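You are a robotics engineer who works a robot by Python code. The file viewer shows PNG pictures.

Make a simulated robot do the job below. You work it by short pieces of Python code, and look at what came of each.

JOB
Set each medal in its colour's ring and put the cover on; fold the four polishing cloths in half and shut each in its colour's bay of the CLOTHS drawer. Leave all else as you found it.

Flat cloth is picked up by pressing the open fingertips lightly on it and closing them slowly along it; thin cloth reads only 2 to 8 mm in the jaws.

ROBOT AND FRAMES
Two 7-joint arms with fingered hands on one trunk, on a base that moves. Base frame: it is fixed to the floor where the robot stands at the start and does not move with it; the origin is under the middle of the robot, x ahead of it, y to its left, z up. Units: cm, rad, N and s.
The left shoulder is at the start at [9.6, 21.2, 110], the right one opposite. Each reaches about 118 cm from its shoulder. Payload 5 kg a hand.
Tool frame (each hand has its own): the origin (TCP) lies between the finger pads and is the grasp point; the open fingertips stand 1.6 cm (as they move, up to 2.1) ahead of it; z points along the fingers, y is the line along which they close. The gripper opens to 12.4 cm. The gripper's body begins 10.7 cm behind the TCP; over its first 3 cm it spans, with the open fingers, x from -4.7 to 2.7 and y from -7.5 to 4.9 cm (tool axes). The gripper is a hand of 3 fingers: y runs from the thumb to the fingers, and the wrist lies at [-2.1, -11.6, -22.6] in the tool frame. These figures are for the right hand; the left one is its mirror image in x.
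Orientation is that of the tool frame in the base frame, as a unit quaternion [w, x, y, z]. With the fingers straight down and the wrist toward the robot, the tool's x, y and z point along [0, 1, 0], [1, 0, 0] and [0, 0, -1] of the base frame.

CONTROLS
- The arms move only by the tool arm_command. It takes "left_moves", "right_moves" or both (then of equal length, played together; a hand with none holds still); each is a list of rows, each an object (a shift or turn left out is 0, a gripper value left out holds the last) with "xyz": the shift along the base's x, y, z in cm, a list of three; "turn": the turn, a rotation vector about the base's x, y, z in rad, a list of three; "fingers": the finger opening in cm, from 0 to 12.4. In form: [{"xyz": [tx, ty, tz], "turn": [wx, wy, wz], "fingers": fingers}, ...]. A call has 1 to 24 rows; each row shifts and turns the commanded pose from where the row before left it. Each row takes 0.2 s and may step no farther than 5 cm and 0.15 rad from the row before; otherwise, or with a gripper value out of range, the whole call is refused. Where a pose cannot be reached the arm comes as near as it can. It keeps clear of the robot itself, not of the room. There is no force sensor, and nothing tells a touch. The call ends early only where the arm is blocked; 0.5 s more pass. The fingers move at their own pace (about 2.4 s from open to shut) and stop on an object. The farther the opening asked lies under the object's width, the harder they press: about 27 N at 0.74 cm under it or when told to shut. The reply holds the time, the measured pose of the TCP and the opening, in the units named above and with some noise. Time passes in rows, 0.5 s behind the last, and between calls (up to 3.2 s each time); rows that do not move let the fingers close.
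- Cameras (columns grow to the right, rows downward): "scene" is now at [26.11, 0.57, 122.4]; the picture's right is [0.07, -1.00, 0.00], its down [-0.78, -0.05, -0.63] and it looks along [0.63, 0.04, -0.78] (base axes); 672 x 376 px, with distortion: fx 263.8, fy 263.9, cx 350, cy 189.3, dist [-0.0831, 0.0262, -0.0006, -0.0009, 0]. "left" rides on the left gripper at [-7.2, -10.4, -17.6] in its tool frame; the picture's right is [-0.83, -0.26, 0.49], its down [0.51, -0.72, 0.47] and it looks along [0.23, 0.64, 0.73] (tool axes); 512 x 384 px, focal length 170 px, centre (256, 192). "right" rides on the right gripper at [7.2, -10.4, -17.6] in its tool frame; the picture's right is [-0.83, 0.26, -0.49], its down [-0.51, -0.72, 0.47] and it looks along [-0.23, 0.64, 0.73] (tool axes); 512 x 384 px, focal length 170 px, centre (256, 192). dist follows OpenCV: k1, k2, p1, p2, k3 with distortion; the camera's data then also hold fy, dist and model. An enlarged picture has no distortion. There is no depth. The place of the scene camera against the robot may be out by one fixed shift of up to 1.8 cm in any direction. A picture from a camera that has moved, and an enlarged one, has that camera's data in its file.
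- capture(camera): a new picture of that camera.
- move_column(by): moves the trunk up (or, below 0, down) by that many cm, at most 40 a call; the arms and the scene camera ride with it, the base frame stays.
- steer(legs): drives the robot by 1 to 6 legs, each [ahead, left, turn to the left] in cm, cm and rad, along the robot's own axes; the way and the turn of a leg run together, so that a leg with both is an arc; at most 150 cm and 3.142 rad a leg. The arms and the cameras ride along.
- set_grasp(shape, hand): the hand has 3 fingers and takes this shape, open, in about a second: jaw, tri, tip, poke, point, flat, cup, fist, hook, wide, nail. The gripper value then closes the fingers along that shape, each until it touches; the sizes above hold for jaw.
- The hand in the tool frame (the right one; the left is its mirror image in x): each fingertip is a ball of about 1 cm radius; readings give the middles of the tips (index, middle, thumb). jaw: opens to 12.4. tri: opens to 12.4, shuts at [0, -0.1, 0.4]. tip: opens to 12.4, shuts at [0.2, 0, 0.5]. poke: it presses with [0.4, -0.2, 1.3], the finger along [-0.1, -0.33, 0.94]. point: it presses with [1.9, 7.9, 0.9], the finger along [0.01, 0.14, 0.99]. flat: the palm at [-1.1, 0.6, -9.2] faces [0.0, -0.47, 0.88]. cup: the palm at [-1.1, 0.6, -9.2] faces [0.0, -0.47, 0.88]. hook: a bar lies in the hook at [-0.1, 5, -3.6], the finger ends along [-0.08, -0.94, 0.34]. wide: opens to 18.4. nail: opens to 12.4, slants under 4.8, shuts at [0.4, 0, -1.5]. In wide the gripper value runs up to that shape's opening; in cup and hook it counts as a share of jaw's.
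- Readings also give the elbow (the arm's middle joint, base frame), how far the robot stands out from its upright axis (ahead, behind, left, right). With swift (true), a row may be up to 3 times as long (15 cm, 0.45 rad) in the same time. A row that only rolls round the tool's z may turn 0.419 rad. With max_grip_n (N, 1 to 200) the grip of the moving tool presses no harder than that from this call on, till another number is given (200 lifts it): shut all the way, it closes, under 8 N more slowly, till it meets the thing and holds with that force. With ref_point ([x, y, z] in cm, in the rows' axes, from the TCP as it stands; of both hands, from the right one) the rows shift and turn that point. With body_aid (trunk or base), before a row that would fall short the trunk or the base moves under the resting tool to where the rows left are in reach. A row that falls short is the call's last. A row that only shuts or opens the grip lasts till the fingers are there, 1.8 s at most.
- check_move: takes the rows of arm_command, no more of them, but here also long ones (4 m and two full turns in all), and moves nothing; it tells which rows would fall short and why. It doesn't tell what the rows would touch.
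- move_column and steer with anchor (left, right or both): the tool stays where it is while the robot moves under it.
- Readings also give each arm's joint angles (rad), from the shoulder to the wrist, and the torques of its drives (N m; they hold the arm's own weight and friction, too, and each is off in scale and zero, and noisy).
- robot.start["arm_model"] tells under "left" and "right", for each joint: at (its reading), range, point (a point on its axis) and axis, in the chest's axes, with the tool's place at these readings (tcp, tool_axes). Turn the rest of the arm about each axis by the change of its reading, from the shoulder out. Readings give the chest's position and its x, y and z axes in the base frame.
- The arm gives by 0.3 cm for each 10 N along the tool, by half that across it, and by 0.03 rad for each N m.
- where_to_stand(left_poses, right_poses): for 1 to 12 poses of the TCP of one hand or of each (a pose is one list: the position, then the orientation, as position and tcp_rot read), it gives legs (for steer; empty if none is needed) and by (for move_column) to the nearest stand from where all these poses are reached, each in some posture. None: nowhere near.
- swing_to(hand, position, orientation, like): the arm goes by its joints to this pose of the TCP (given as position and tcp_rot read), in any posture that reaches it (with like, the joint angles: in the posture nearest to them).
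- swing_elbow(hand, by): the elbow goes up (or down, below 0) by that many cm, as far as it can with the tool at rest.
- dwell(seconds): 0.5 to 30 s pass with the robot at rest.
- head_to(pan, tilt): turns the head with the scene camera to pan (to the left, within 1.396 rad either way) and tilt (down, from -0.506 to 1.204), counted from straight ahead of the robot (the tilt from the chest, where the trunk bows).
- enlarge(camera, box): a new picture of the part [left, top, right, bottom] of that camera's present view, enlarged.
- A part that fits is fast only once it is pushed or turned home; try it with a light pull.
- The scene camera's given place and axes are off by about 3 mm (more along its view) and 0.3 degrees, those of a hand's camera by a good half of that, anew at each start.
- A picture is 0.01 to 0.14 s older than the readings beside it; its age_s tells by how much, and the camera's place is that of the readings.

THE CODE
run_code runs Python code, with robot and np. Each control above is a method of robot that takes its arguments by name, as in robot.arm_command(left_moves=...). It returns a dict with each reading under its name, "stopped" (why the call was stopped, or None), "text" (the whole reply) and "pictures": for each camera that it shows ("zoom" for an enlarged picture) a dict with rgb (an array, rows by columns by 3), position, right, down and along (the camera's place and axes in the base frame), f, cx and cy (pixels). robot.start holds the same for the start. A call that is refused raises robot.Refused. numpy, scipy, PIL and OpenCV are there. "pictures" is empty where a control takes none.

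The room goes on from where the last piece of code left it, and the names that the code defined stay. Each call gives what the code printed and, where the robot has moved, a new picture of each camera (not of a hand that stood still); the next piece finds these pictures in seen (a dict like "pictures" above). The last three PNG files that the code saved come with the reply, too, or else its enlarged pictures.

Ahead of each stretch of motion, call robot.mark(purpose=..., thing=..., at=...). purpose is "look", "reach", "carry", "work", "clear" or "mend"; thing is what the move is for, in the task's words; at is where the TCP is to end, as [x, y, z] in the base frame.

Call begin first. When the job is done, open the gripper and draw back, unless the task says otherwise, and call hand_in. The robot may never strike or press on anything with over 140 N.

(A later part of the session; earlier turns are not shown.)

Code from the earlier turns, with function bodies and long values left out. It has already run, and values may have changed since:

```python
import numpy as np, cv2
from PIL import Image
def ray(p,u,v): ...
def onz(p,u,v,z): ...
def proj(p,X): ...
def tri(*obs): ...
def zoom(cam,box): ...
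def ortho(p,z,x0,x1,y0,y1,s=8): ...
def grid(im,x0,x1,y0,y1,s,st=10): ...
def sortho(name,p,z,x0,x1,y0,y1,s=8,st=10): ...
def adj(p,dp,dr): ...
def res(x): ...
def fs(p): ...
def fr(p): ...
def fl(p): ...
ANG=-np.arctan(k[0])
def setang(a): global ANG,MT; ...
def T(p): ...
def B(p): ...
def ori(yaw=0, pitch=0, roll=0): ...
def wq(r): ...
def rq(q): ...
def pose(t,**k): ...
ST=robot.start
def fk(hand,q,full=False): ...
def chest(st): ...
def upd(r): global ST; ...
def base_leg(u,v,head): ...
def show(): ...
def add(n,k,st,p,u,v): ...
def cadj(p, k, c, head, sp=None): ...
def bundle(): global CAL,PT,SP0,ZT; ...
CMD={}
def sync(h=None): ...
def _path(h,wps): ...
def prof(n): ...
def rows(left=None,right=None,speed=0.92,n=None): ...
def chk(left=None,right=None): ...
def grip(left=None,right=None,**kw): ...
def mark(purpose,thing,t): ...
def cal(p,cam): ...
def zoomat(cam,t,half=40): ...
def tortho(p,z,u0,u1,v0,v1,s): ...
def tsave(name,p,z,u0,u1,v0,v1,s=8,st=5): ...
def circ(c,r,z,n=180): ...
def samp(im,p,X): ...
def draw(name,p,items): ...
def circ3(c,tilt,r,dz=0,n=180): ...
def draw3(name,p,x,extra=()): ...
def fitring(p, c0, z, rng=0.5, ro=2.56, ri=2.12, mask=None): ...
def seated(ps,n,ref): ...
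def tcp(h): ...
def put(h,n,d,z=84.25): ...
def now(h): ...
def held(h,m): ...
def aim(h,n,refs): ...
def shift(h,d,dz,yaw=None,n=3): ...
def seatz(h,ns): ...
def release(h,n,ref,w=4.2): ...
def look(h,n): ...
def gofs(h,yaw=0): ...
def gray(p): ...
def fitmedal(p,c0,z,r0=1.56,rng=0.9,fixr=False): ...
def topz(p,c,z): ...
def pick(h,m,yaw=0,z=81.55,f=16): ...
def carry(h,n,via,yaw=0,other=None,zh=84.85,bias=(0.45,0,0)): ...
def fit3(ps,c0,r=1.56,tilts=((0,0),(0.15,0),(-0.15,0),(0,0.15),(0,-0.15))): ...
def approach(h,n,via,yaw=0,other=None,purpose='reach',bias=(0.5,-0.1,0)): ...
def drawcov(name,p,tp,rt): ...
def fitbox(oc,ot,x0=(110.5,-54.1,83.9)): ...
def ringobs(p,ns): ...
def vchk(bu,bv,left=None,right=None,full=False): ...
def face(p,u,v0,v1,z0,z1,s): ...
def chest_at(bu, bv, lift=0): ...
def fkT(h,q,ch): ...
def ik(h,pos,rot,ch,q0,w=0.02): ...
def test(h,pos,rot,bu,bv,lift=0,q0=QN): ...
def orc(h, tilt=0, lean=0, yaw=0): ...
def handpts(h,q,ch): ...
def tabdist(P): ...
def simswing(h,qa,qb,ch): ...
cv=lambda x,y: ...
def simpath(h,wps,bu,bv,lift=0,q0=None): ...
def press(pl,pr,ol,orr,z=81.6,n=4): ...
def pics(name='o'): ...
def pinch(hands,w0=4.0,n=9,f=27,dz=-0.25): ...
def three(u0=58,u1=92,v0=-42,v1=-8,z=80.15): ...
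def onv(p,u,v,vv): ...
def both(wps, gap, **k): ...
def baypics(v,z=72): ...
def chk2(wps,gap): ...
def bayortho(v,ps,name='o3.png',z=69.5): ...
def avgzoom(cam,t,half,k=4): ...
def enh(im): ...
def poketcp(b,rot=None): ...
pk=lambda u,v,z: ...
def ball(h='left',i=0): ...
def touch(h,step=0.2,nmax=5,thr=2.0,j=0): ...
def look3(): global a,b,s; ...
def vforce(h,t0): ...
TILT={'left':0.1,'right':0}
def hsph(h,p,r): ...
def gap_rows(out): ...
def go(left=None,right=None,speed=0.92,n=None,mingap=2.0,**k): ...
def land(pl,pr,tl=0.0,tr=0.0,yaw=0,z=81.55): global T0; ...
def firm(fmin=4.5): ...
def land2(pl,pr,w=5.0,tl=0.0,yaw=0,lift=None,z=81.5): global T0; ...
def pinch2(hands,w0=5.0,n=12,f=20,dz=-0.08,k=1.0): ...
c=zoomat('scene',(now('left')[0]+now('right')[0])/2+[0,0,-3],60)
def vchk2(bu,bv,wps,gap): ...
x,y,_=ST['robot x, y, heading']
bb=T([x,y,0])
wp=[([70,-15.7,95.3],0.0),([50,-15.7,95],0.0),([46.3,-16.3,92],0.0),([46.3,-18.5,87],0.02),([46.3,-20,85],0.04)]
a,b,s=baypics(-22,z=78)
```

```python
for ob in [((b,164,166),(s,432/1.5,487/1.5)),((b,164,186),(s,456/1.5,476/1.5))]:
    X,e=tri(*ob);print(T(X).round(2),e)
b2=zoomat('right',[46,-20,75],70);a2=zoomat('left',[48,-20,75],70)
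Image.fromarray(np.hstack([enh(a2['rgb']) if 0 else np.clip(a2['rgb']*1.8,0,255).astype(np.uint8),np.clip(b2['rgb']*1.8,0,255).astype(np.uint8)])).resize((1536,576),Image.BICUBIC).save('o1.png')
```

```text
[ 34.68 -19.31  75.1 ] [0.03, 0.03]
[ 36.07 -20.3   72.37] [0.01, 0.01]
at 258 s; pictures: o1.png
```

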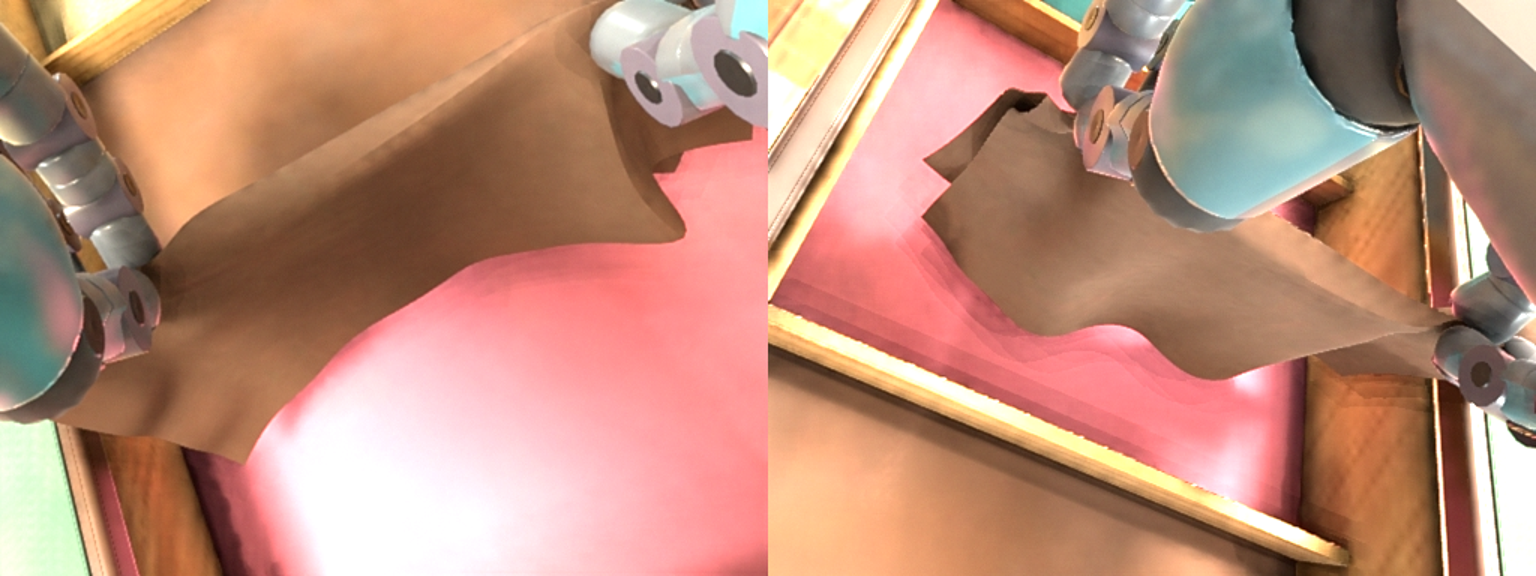

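```python
mark('work','brown cloth: fold it down into the brown bay',[46.2,-40.1,71.2])
wp=[([46.2,-21.5,82.3],0.06),([46.2,-26.5,79.3],0.1),([46.2,-31.5,75.5],0.15),([46.2,-35.5,71.9],0.15),([46.2,-40.1,71.2],0.15)]
chk2(wp,16.9)
T0={h:np.array(ST[h+'_joint torques']) for h in CMD}
both(wp,16.9,n=16)
for h in CMD:print(h,ST[h+'_grip_width'],ST[h+'_fingertips'])
a,b,s=baypics(-35.5,z=70)
bayortho(-35.5,[a,b,s],z=69.1)
```

```text
every row is in reach
left 16 rows -> [ 54.69 -39.88  71.35] err [0.04 0.22 0.15] [-0.011 -0.001  0.004] w 0.67 elb [ 49.  11. 100.]
right 16 rows -> [ 37.59 -39.85  71.15] err [-0.16  0.25 -0.05] [-0.003  0.002  0.001] w 0.49 elb [ 18. -91. 104.]
left 0.67 [[-0.88, 1.29, 0.39], [1.48, 0.57, 0.06], [-0.21, -0.42, 0.16]]
right 0.49 [[0.89, 0.84, 0.29], [-1.64, 1.04, 0.29], [-0.12, -0.29, -0.03]]
at 262 s; pictures: scene, right, left, o1.png, o2.png, o3.png
```

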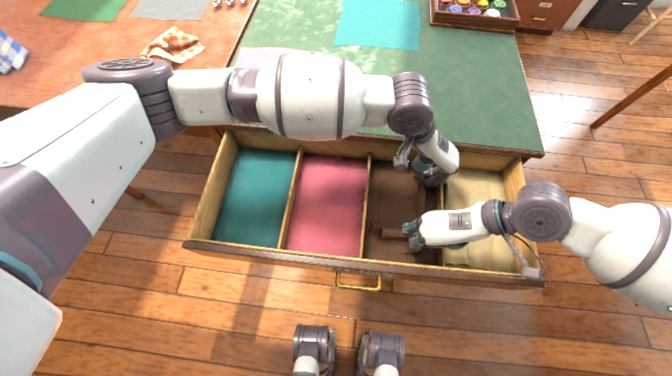

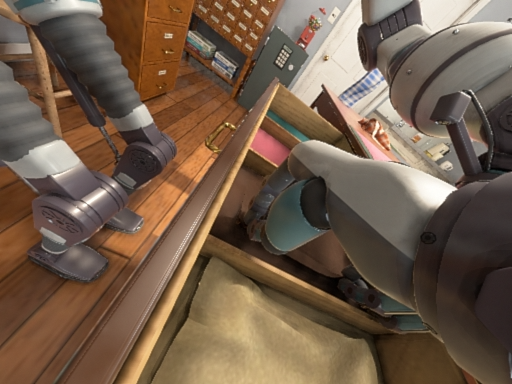

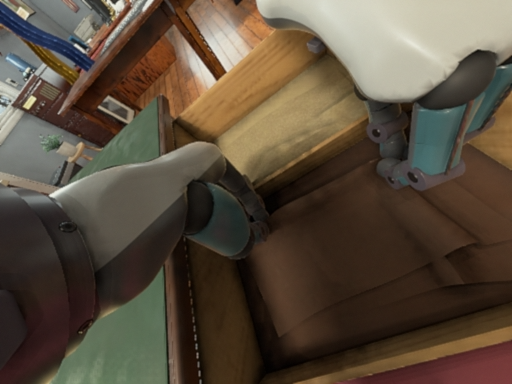

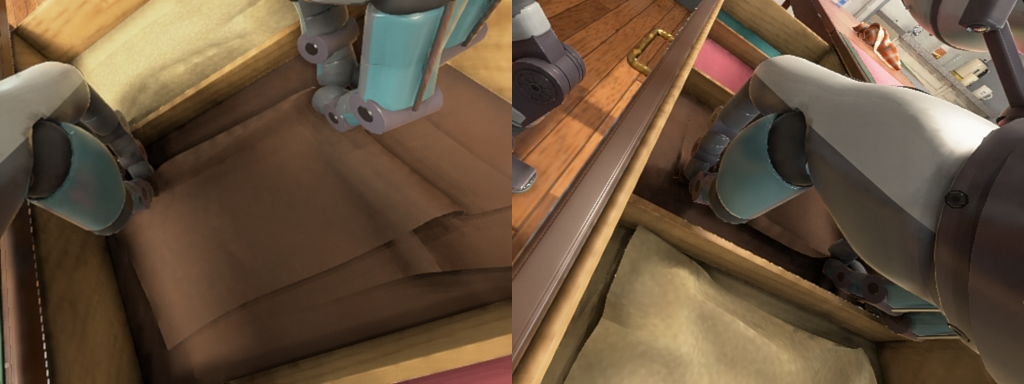

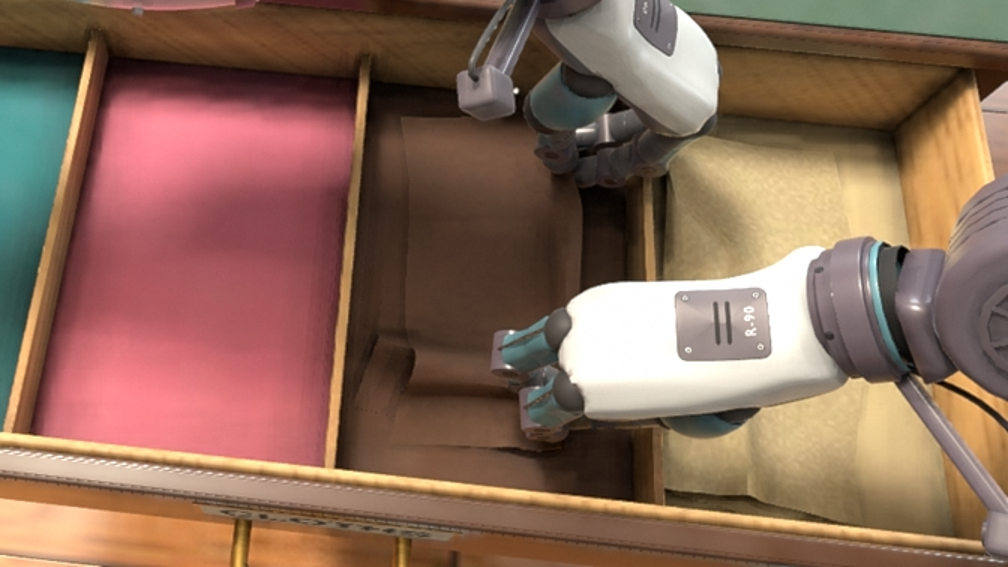

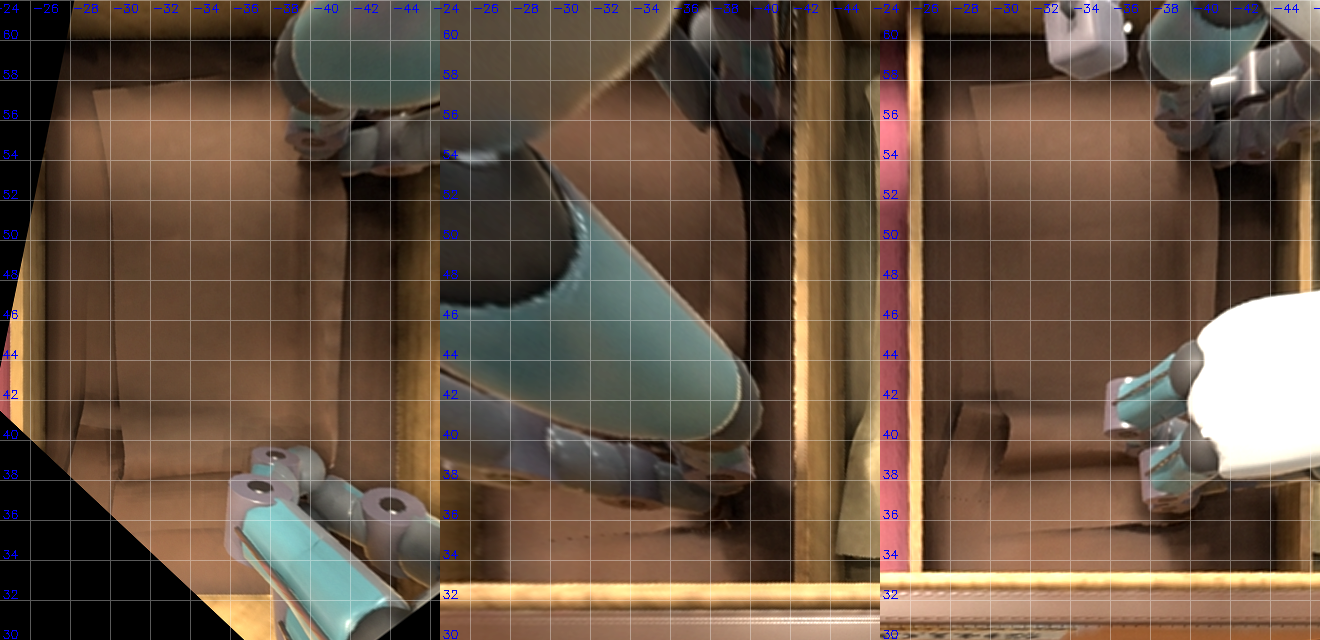

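```python
def stack_look(cam,c,half,n=6):
    ps=[zoomat(cam,c,half) for i in range(n)]
    p=dict(ps[-1]);p['rgb']=np.mean([q['rgb'].astype(np.float32) for q in ps],0)
    return p
def stretch(im,lo=1,hi=90):
    g=im.mean(2);l,h=np.percentile(g,[lo,hi]);return np.clip((im-l*0.8)/(h-l*0.8)*200,0,255).astype(np.uint8)
p1=stack_look('scene',[46,-34,69],38,3);p2=stack_look('left',[52,-31,69],60,3)
Image.fromarray(stretch(p1['rgb'],1,60)).resize((1344,752),Image.BICUBIC).save('o1.png')
Image.fromarray(stretch(p2['rgb'],1,80)).resize((1024,768),Image.BICUBIC).save('o2.png')
```

```text
at 262 s; pictures: o1.png, o2.png
```

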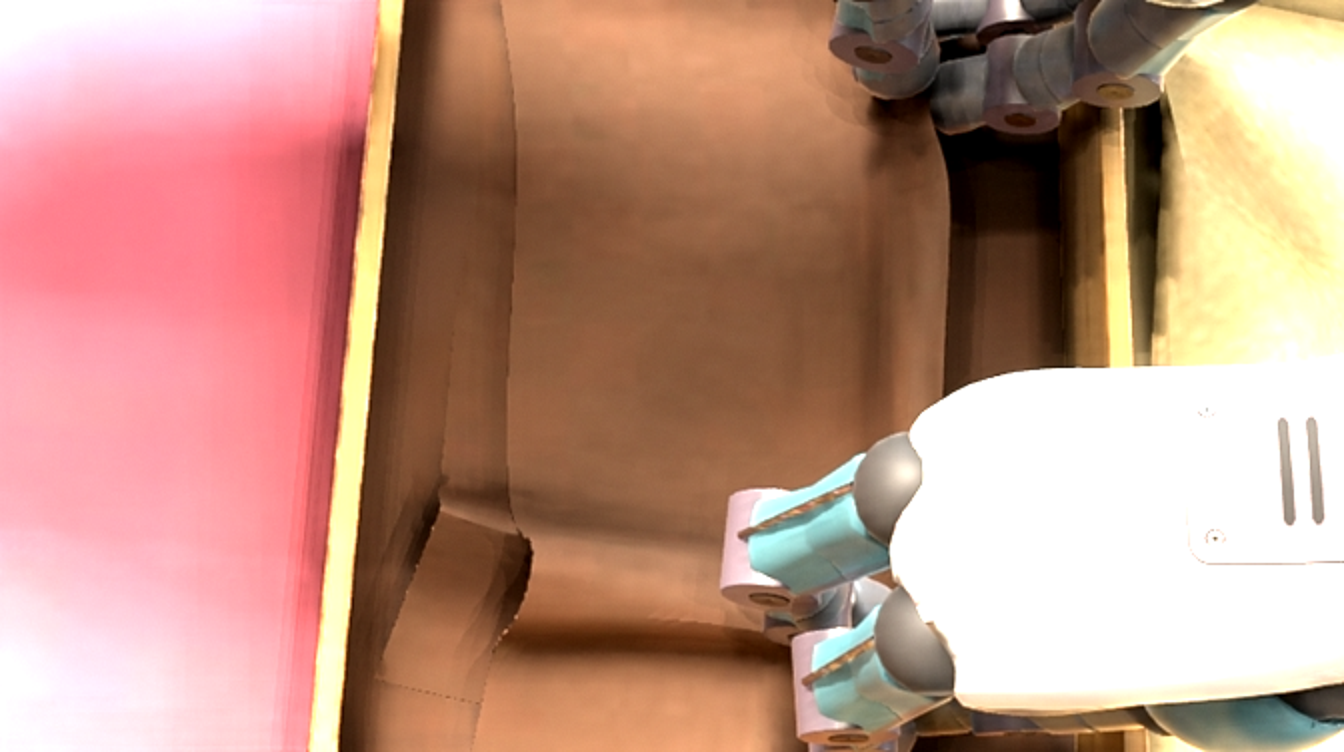

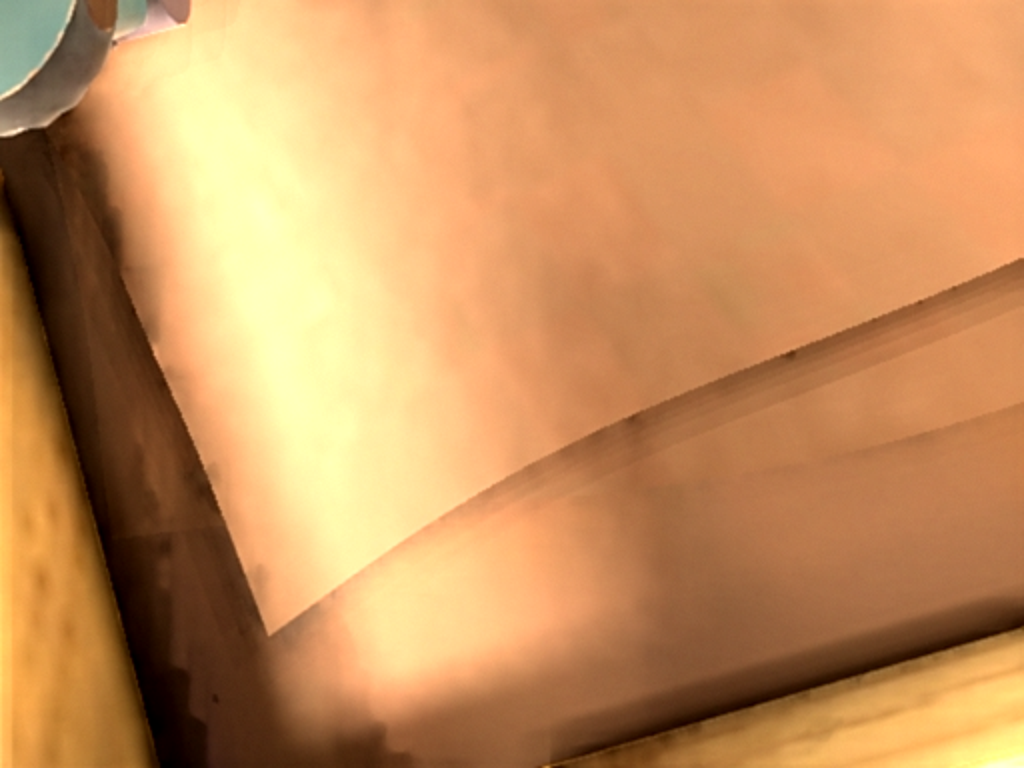

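```python
mark('clear','brown cloth: let go and rise',[46.5,-34,84])
both([([46.2,-40.1,71.25],0.15,1.8)],16.9,n=2)
both([([46.2,-39.9,73.0],0.13,2.0),([46.2,-38.5,77],0.08,2.2),([46.5,-34,84],0.03,3.0)],16.9,n=7)
a,b,s=baypics(-35.5,z=70)
bayortho(-35.5,[a,b,s],z=69.1)
```

```text
left 2 rows -> [ 54.64 -39.08  71.49] err [-0.01  1.02  0.24] [-0.023 -0.008  0.015] w 1.63 elb [ 48.  13. 100.]
right 2 rows -> [ 37.57 -39.87  71.19] err [-0.18  0.23 -0.06] [-0.005  0.003  0.   ] w 1.81 elb [ 18. -91. 104.]
NOT RUN 0 right hand would fall short: row 6 (row 6: joint 4 at its end (1 is at the shoulder); short by 1.8 cm and 0.017 rad; the last pose is in reach with the trunk moved by 5.0 cm; with body_aid the robot looks for a place from which the rows are in reach)
left fingertips at the last pose, as now bent (base frame): [[63.5, -13.2, 83.4], [65.5, -12.1, 83.6], [62.8, -9.3, 83.7]]
right fingertips at the last pose, as now bent (base frame): [[46.5, -16.1, 83.5], [48.7, -15.1, 83.5], [48.6, -19.2, 83.6]]
Traceback (most recent call last):
  File "code139", line 3, in <module>
    both([([46.2,-39.9,73.0],0.13,2.0),([46.2,-38.5,77],0.08,2.2),([46.5,-34,84],0.03,3.0)],16.9,n=7)
    ~~~~^^^^^^^^^^^^^^^^^^^^^^^^^^^^^^^^^^^^^^^^^^^^^^^^^^^^^^^^^^^^^^^^^^^^^^^^^^^^^^^^^^^^^^^^^^^^^
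  File "code109", line 5, in both
    return go(left=L_,right=R_,**k)
  File "code125", line 18, in go
    return _go(left,right,speed,n,**k)
  File "code19", line 13, in go
    raise RuntimeError('out of reach')
RuntimeError: out of reach
at 265 s; pictures: scene, right, left
```

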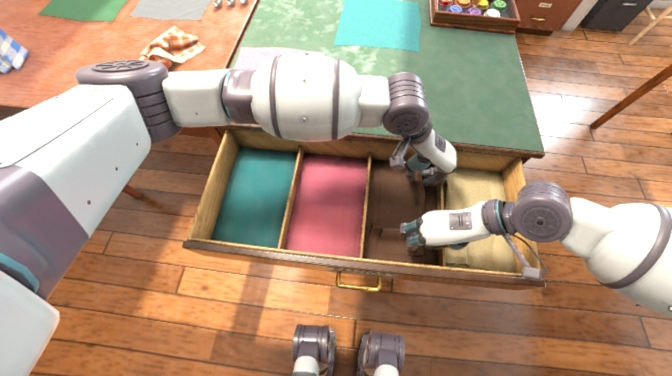

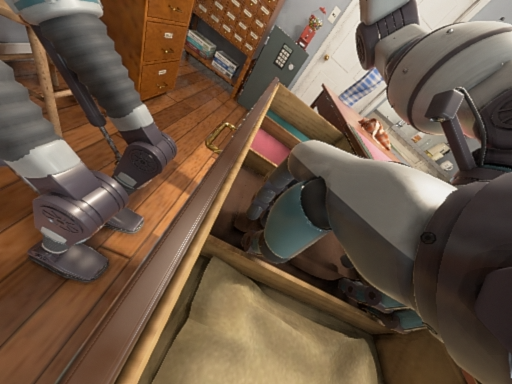

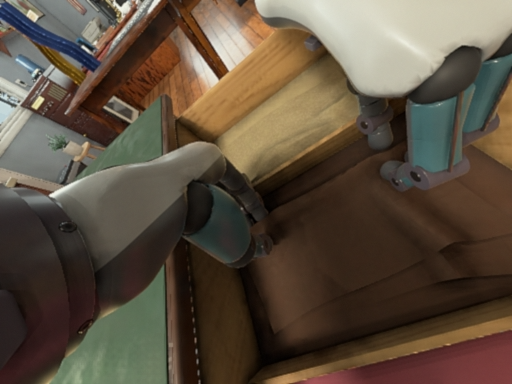

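```python
wp=[([46.2,-39.0,73.2],0.13,2.0),([46.3,-36.5,76.5],0.08,2.2),([47.5,-27,80.5],0.03,3.0)]
chk2(wp,16.9)
mark('clear','brown cloth: let go and rise',[47.5,-27,80.5])
both(wp,16.9,n=7)
a,b,s=baypics(-35.5,z=70)
bayortho(-35.5,[a,b,s],z=69.1)
```

```text
every row is in reach
left 7 rows -> [ 55.68 -26.97  80.53] err [-0.27  0.03  0.03] [ 0.002 -0.002 -0.   ] w 2.79 elb [ 43.  26. 106.]
right 7 rows -> [ 38.93 -26.95  80.26] err [-0.12  0.05 -0.24] [ 0.004 -0.004 -0.001] w 3.0 elb [ 29. -81.  94.]
at 267 s; pictures: scene, right, left, o1.png, o2.png, o3.png
```

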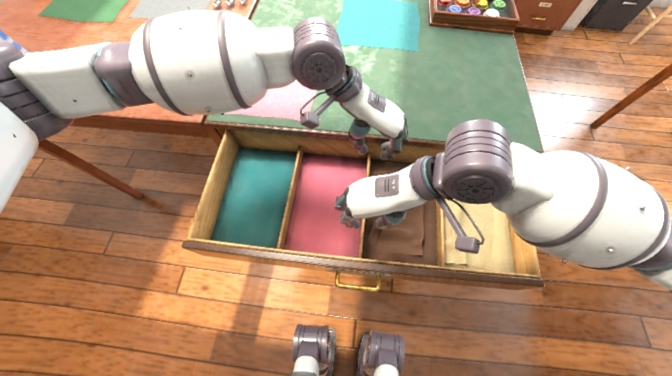

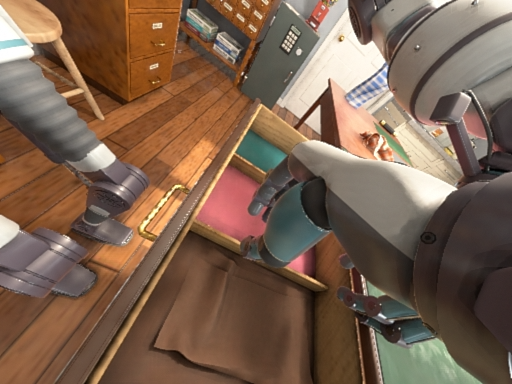

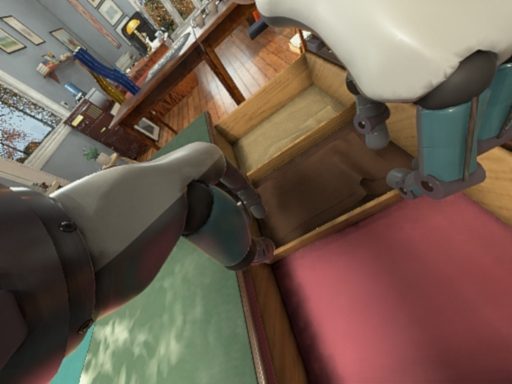

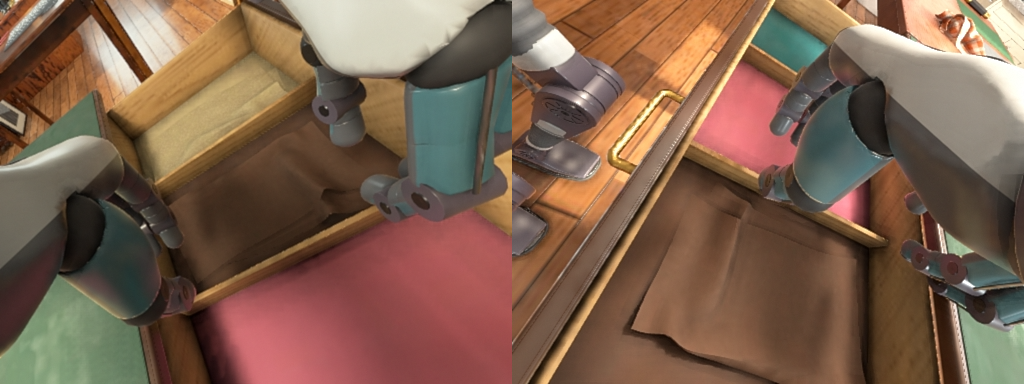

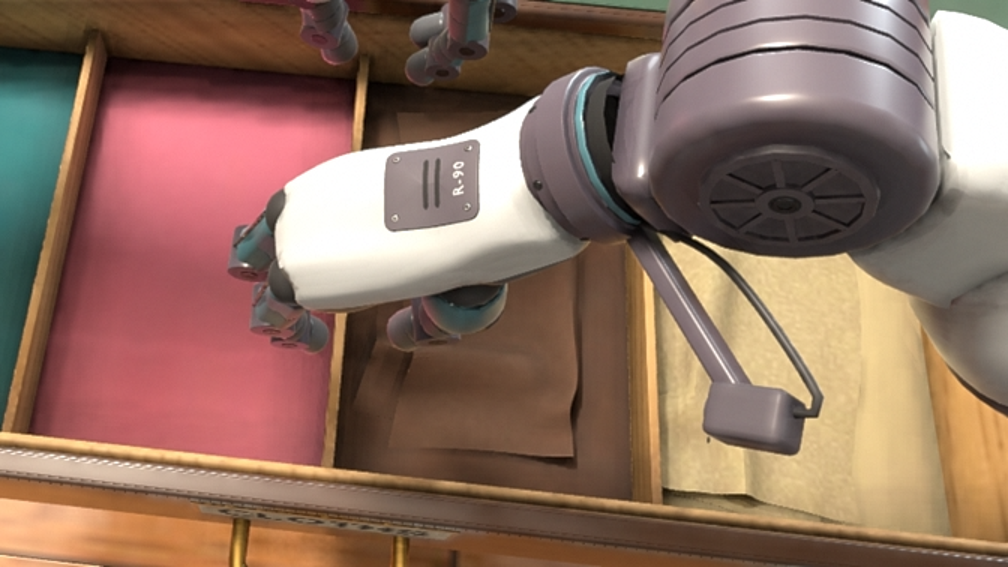

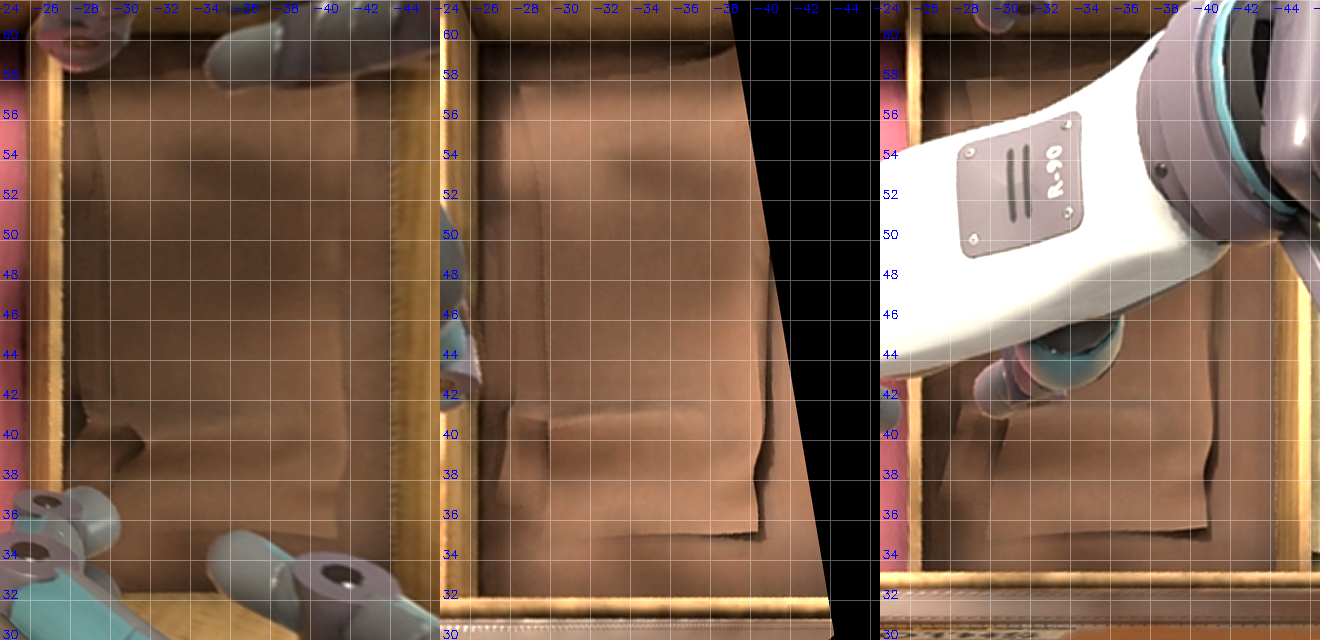

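```python
p1=stack_look('right',[56,-31,69],40,3);p2=stack_look('right',[37,-30,69],40,3);p3=stack_look('left',[56,-31,69],40,3);p4=stack_look('scene',[38,-31,69],22,3)
def O(p,u0,u1,v0,v1,s=40):
    q=dict(p);q['rgb']=np.clip(p['rgb'],0,255).astype(np.uint8)
    return grid(enh(tortho(q,69.0,u0,u1,v0,v1,s)),u0,u1,v0,v1,s,2)
Image.fromarray(np.vstack([np.hstack([O(p1,52,62,-38,-25),O(p3,52,62,-38,-25)]),np.hstack([O(p2,33,43,-38,-25),O(p4,33,43,-38,-25)])])).save('o1.png')
```

```text
at 267 s; pictures: o1.png
```

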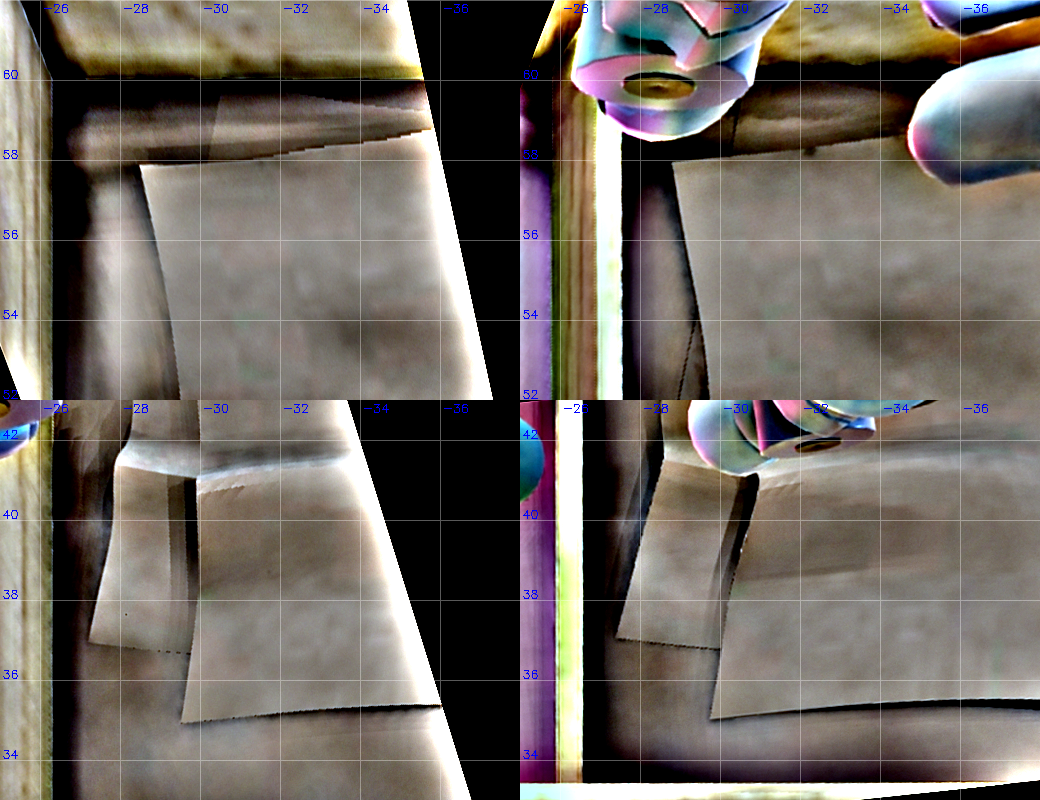

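```python
pl=np.array([84.2,2.75]);pr=np.array([67.5,1.75])
L_=[([58.5,-19,84.5],orc('left',tilt=0.02),4.0),([72,-7,86],orc('left',tilt=0.02),5.0),(np.r_[pl,83.2],orc('left',tilt=0.02),5.0)]
R_=[([41.7,-19,84.5],orc('right'),4.0),([55.2,-7.5,86],orc('right'),5.0),(np.r_[pr,83.2],orc('right'),5.0)]
print(vchk(bb[0],bb[1],left=L_+[(np.r_[pl,81.5],),(np.r_[pl+[0,2.5],81.5],),([84.2,2,95],)],right=R_+[(np.r_[pr,81.5],),(np.r_[pr-[0,2.5],81.5],),([67.5,2,95],)]))
mark('reach','pink cloth',[75.8,2.2,83.2])
go(left=L_,right=R_,speed=0.85)
three(58,92,-15,19)
```

```text
every row is in reach
left 12 rows -> [83.88  2.68 82.99] err [-0.32 -0.07 -0.21] [-0.007  0.003  0.001] w 4.84 elb [ 43.  27. 109.]
right 12 rows -> [67.38  1.72 83.09] err [-0.12 -0.03 -0.11] [-0.001  0.004 -0.001] w 4.92 elb [ 50. -48.  96.]
at 270 s; pictures: scene, right, left, o2.png
```

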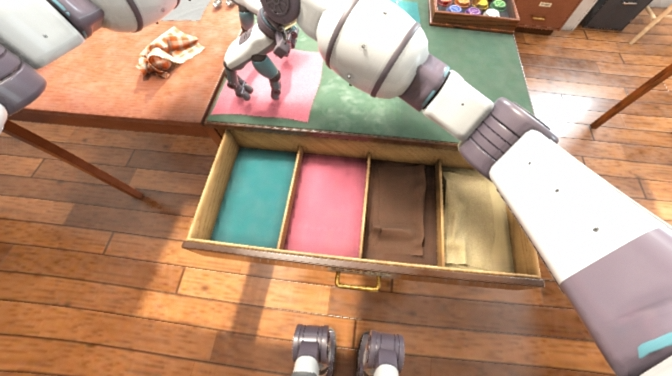

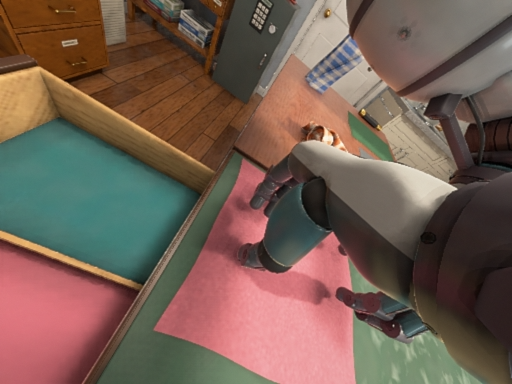

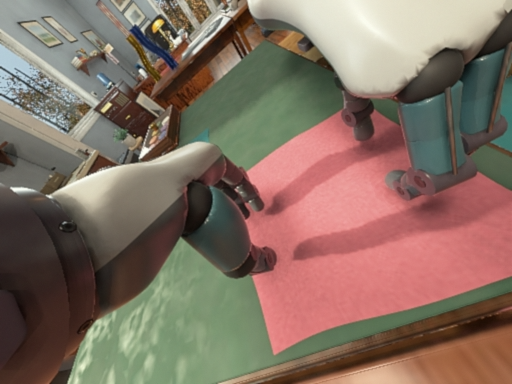

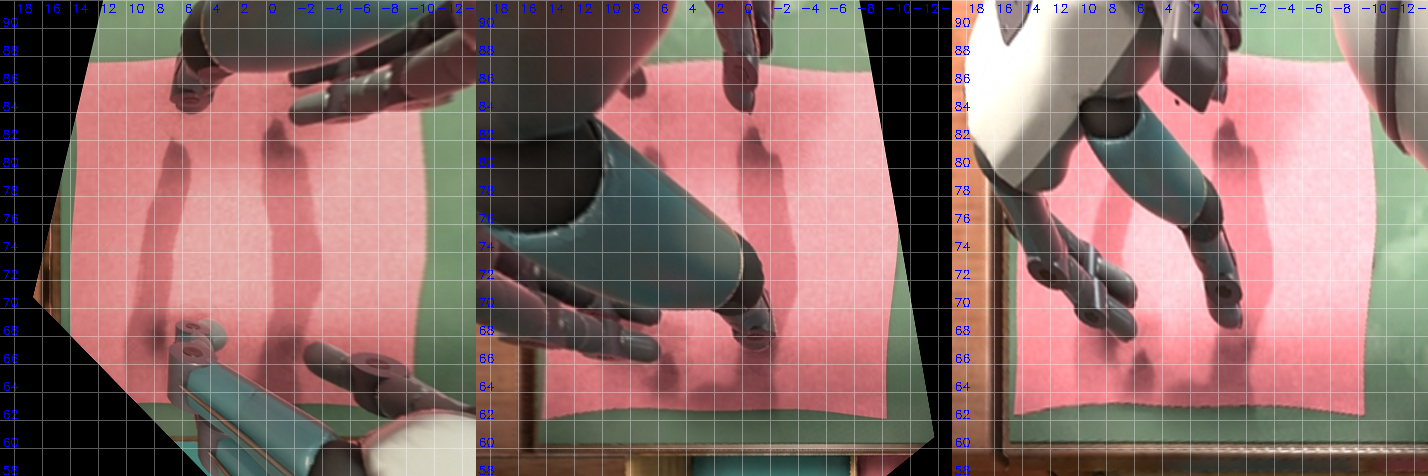

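```python
mark('reach','pink cloth: fingertips on its midline',[75.3,2.1,81.6])
land2(np.array([83.6,2.55]),np.array([67.1,1.65]),tl=0.02,z=81.6)
```

```text
left 4 rows -> [83.44  2.68 81.7 ] err [-0.38 -0.04  0.1 ] [-0.005 -0.002  0.001] w 4.84 elb [ 43.  27. 108.]
right 4 rows -> [67.3   1.99 81.58] err [-0.05  0.26 -0.02] [ 0.003 -0.002 -0.003] w 4.99 elb [ 50. -48.  95.]
left [83.61  2.69 81.76] F 5.0 [[-0.86, 3.4, 0.52], [1.59, 3.42, 0.56], [-0.03, -3.65, 0.33]]
right [67.22  1.93 81.51] F 5.9 [[0.79, 3.43, 0.48], [-1.6, 3.56, 0.56], [-0.03, -3.47, 0.26]]
at 271 s; pictures: scene, right, left
```

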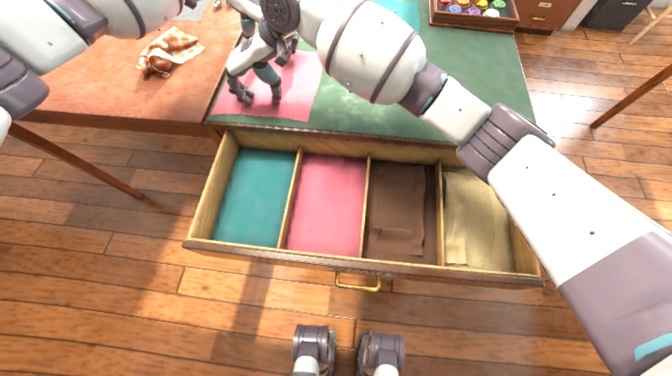

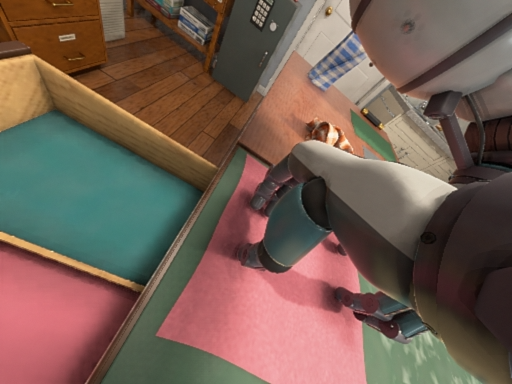

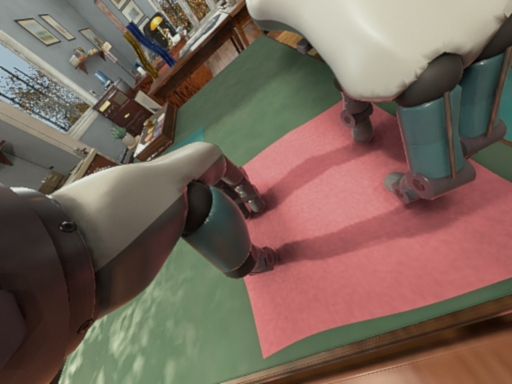

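```python
mark('work','pink cloth: pinch its midline',[75.3,2.1,81.5])
pinch2(['left','right'],w0=5.0,dz=-0.14)
pics()
three(58,92,-15,19)
```

```text
left w 0.0 [[-0.89, 0.75, 0.54], [1.62, 0.4, 0.41], [-0.02, -0.74, 0.35]] [83.73  5.12 81.75] F 6.4
right w 0.0 [[0.8, 1.18, 0.54], [-1.5, 1.19, 0.44], [0.03, -0.92, 0.42]] [67.3  -0.76 81.64] F 4.8
at 275 s; pictures: scene, right, left, o1.png, o2.png
```

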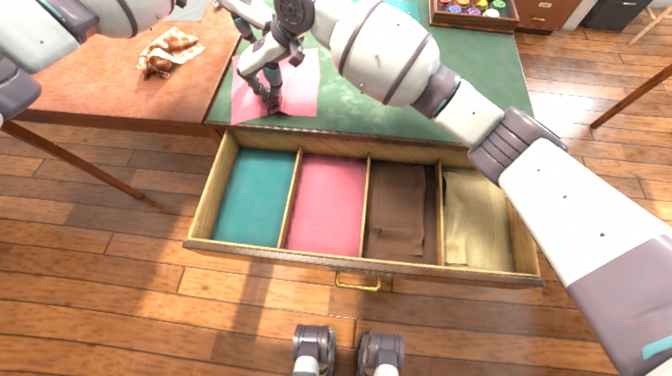

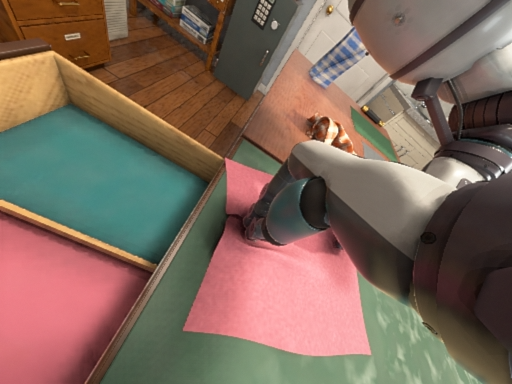

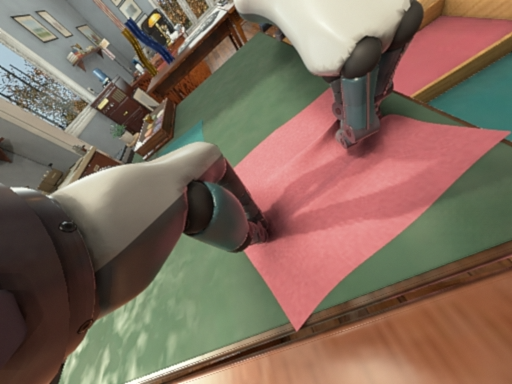

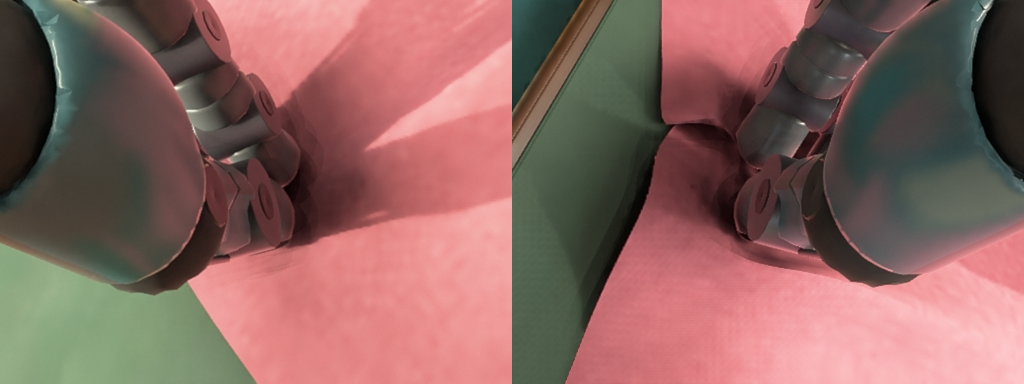

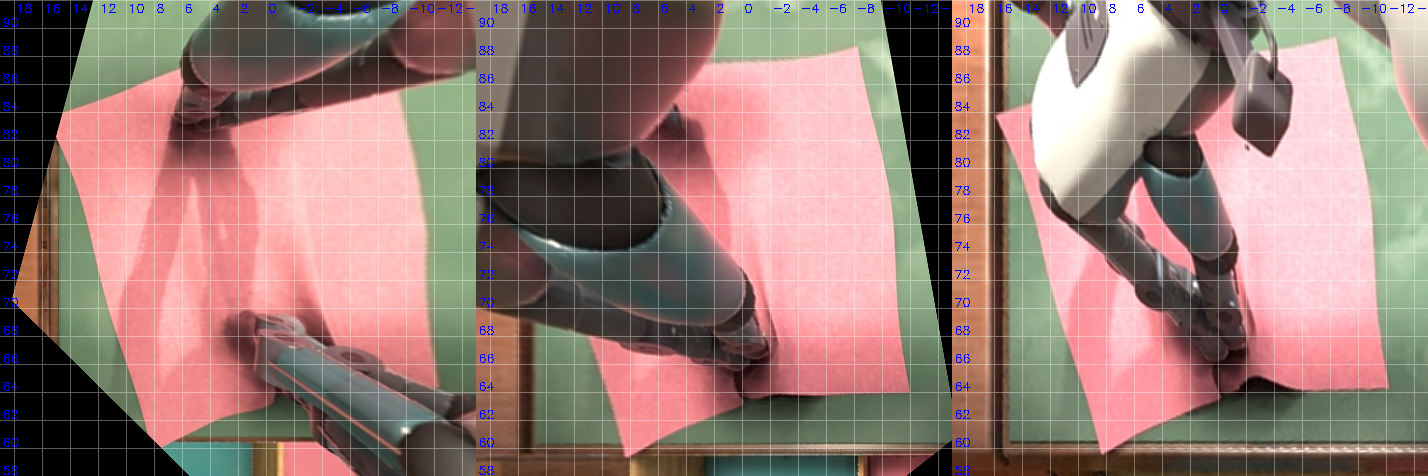

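```python
def tipsT(h,nom=None):
    p,q=now(h);t=np.array(ST[h+'_fingertips'] if nom is None else nom)
    return np.array([p+T(q.apply(x)) for x in t])
def leanof(h):
    p,q=now(h);return round(float(q.apply([0,1,0])[2]),4),round(float(q.apply([1,0,0])[2]),4),round(float(CMD[h][1].apply([0,1,0])[2]),4)
def wrench(h,t0):
    q=np.array(ST[h+'_joint angles']);ch=chest_at(bb[0],bb[1]);p0,r0=fkT(h,q,ch)[:2]
    J=np.array([(fkT(h,q+np.eye(7)[i]*1e-4,ch)[0]-p0)/1e-4/100 for i in range(7)])
    dt=np.array(ST[h+'_joint torques'])-t0;w=np.array([1,1,1,1,4,4,4.])
    return (-np.linalg.lstsq(J*w[:,None],dt*w,rcond=None)[0]).round(1),dt.round(2)
for h in CMD:
    print(h,leanof(h),tipsT(h).round(2),CMD[h][0].round(2),wrench(h,T0[h]))
print(ST['text'])
```

```text
left (-0.003, 0.0234, -0.005) [[82.75  4.47 81.11]
 [85.26  4.82 81.3 ]
 [83.61  5.96 81.32]] [83.82  5.23 81.46] (array([ 1.4, -0.4,  5.8]), array([-4.97, -0.22, -2.35,  0.19, -0.86, -0.51, -0.03]))
right (-0.0099, -0.0009, -0.005) [[66.39  0.49 81.06]
 [68.69  0.5  81.16]
 [67.16 -1.61 81.2 ]] [67.35 -0.76 81.46] (array([0.4, 1.5, 3.7]), array([-2.64,  2.14, -1.55, -1.13, -0.26, -0.68, -0.02]))
time_s: 274.3
left_position: [75.9, 35.76, 81.66]
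left_tcp_rot: [-0.002, 0.982, 0.189, 0.011]
left_grip_width: 0.0
left_shape: jaw
left_fingertips: [[-0.89, 0.75, 0.54], [1.62, 0.4, 0.41], [-0.02, -0.74, 0.35]]
left_joint angles: [1.709, 0.787, -1.29, 1.141, 1.96, -1.286, -1.381]
left_joint torques: [45.79, 10.41, 13.38, 0.25, 0.38, -0.56, -0.03]
left_elbow: [29.55, 41.12, 109.26]
right_position: [62.84, 24.42, 81.62]
right_tcp_rot: [0.002, -0.187, 0.982, -0.003]
right_grip_width: 0.0
right_shape: jaw
right_fingertips: [[0.8, 1.18, 0.54], [-1.5, 1.19, 0.44], [0.03, -0.92, 0.42]]
right_joint angles: [1.452, 0.143, -1.098, 1.52, 1.168, -1.255, -0.433]
right_joint torques: [41.55, -7.04, 13.46, 7.11, 0.4, 0.41, 0.04]
right_elbow: [64.01, -28.33, 94.46]
left joints allow a turn about the tool's z of: [1.745, -4.014]
right joints allow a turn about the tool's z of: [1.92, -2.443]
trunk travel left (down, up): [-40.8, 15.6]
robot x, y, heading: [11.08, -23.96, 0.393]
stands out: [89.6, 26.8, 61.1, 33.4]
chest position: [16.25, -21.34, 122.43]
chest axes: [[0.8082, 0.3327, -0.4859], [-0.3805, 0.9248, 0.0003], [0.4495, 0.1847, 0.874]]
head pan, tilt: [0.099, 1.15]
at 277 s; pictures: none, as the robot has not moved
```

```python
LT=0.015
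OL=orc('left',tilt=0.0,lean=-LT);OR_=orc('right',lean=LT)
mark('mend','pink cloth: lift to pinch again',[75.5,2,83])
go(left=[(CMD['left'][0]+[0,0,1.5],None,0.3),([83.8,3.9,83.2],OL,5.6)],right=[(CMD['right'][0]+[0,0,1.5],None,0.3),([67.4,-0.3,83.2],OR_,5.6)],n=8)
three(56,92,-16,20)
```

```text
left 8 rows -> [83.55  4.01 83.22] err [-0.25  0.11  0.02] [-0.001  0.001 -0.001] w 3.63 elb [ 43.  27. 109.]
right 8 rows -> [67.41 -0.09 83.08] err [ 0.01  0.21 -0.12] [-0.004  0.002 -0.001] w 3.61 elb [ 49. -50.  95.]
at 280 s; pictures: scene, right, left, o2.png
```

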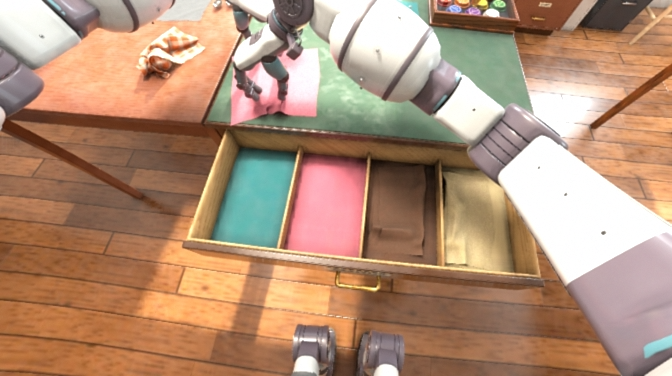

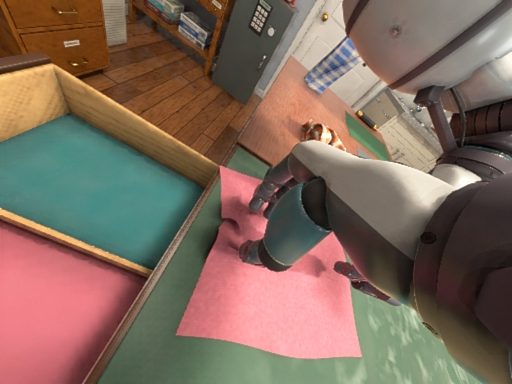

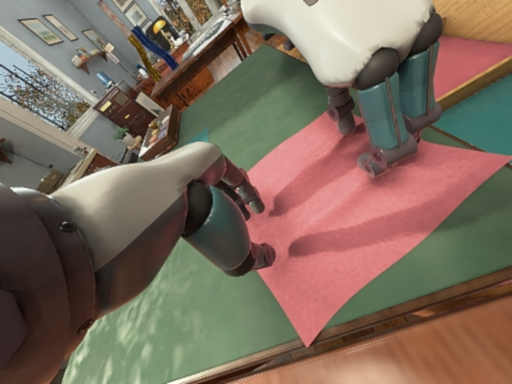

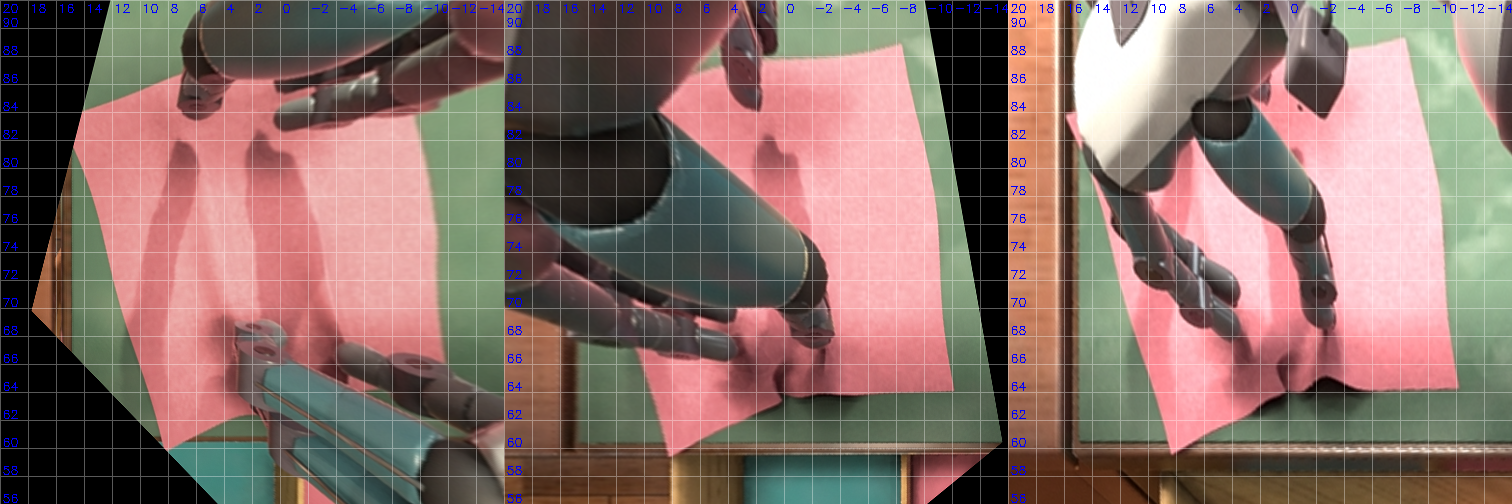

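```python
p1=stack_look('right',[66,0,80.5],42,2);p2=stack_look('scene',[66,0,80.5],22,2);p3=stack_look('left',[68,0,80.5],50,2)
u8=lambda p:np.clip(p['rgb'],0,255).astype(np.uint8)
Image.fromarray(np.hstack([u8(p1),u8(p3)])).resize((1536,576),Image.BICUBIC).save('o1.png')
Image.fromarray(u8(p2)).resize((1344,752),Image.BICUBIC).save('o2.png')
upd(robot.arm_command(left_moves=[{}],right_moves=[{}])) if 0 else None
print(ST['left_grip_width'])
```

```text
3.63
at 280 s; pictures: o1.png, o2.png
```

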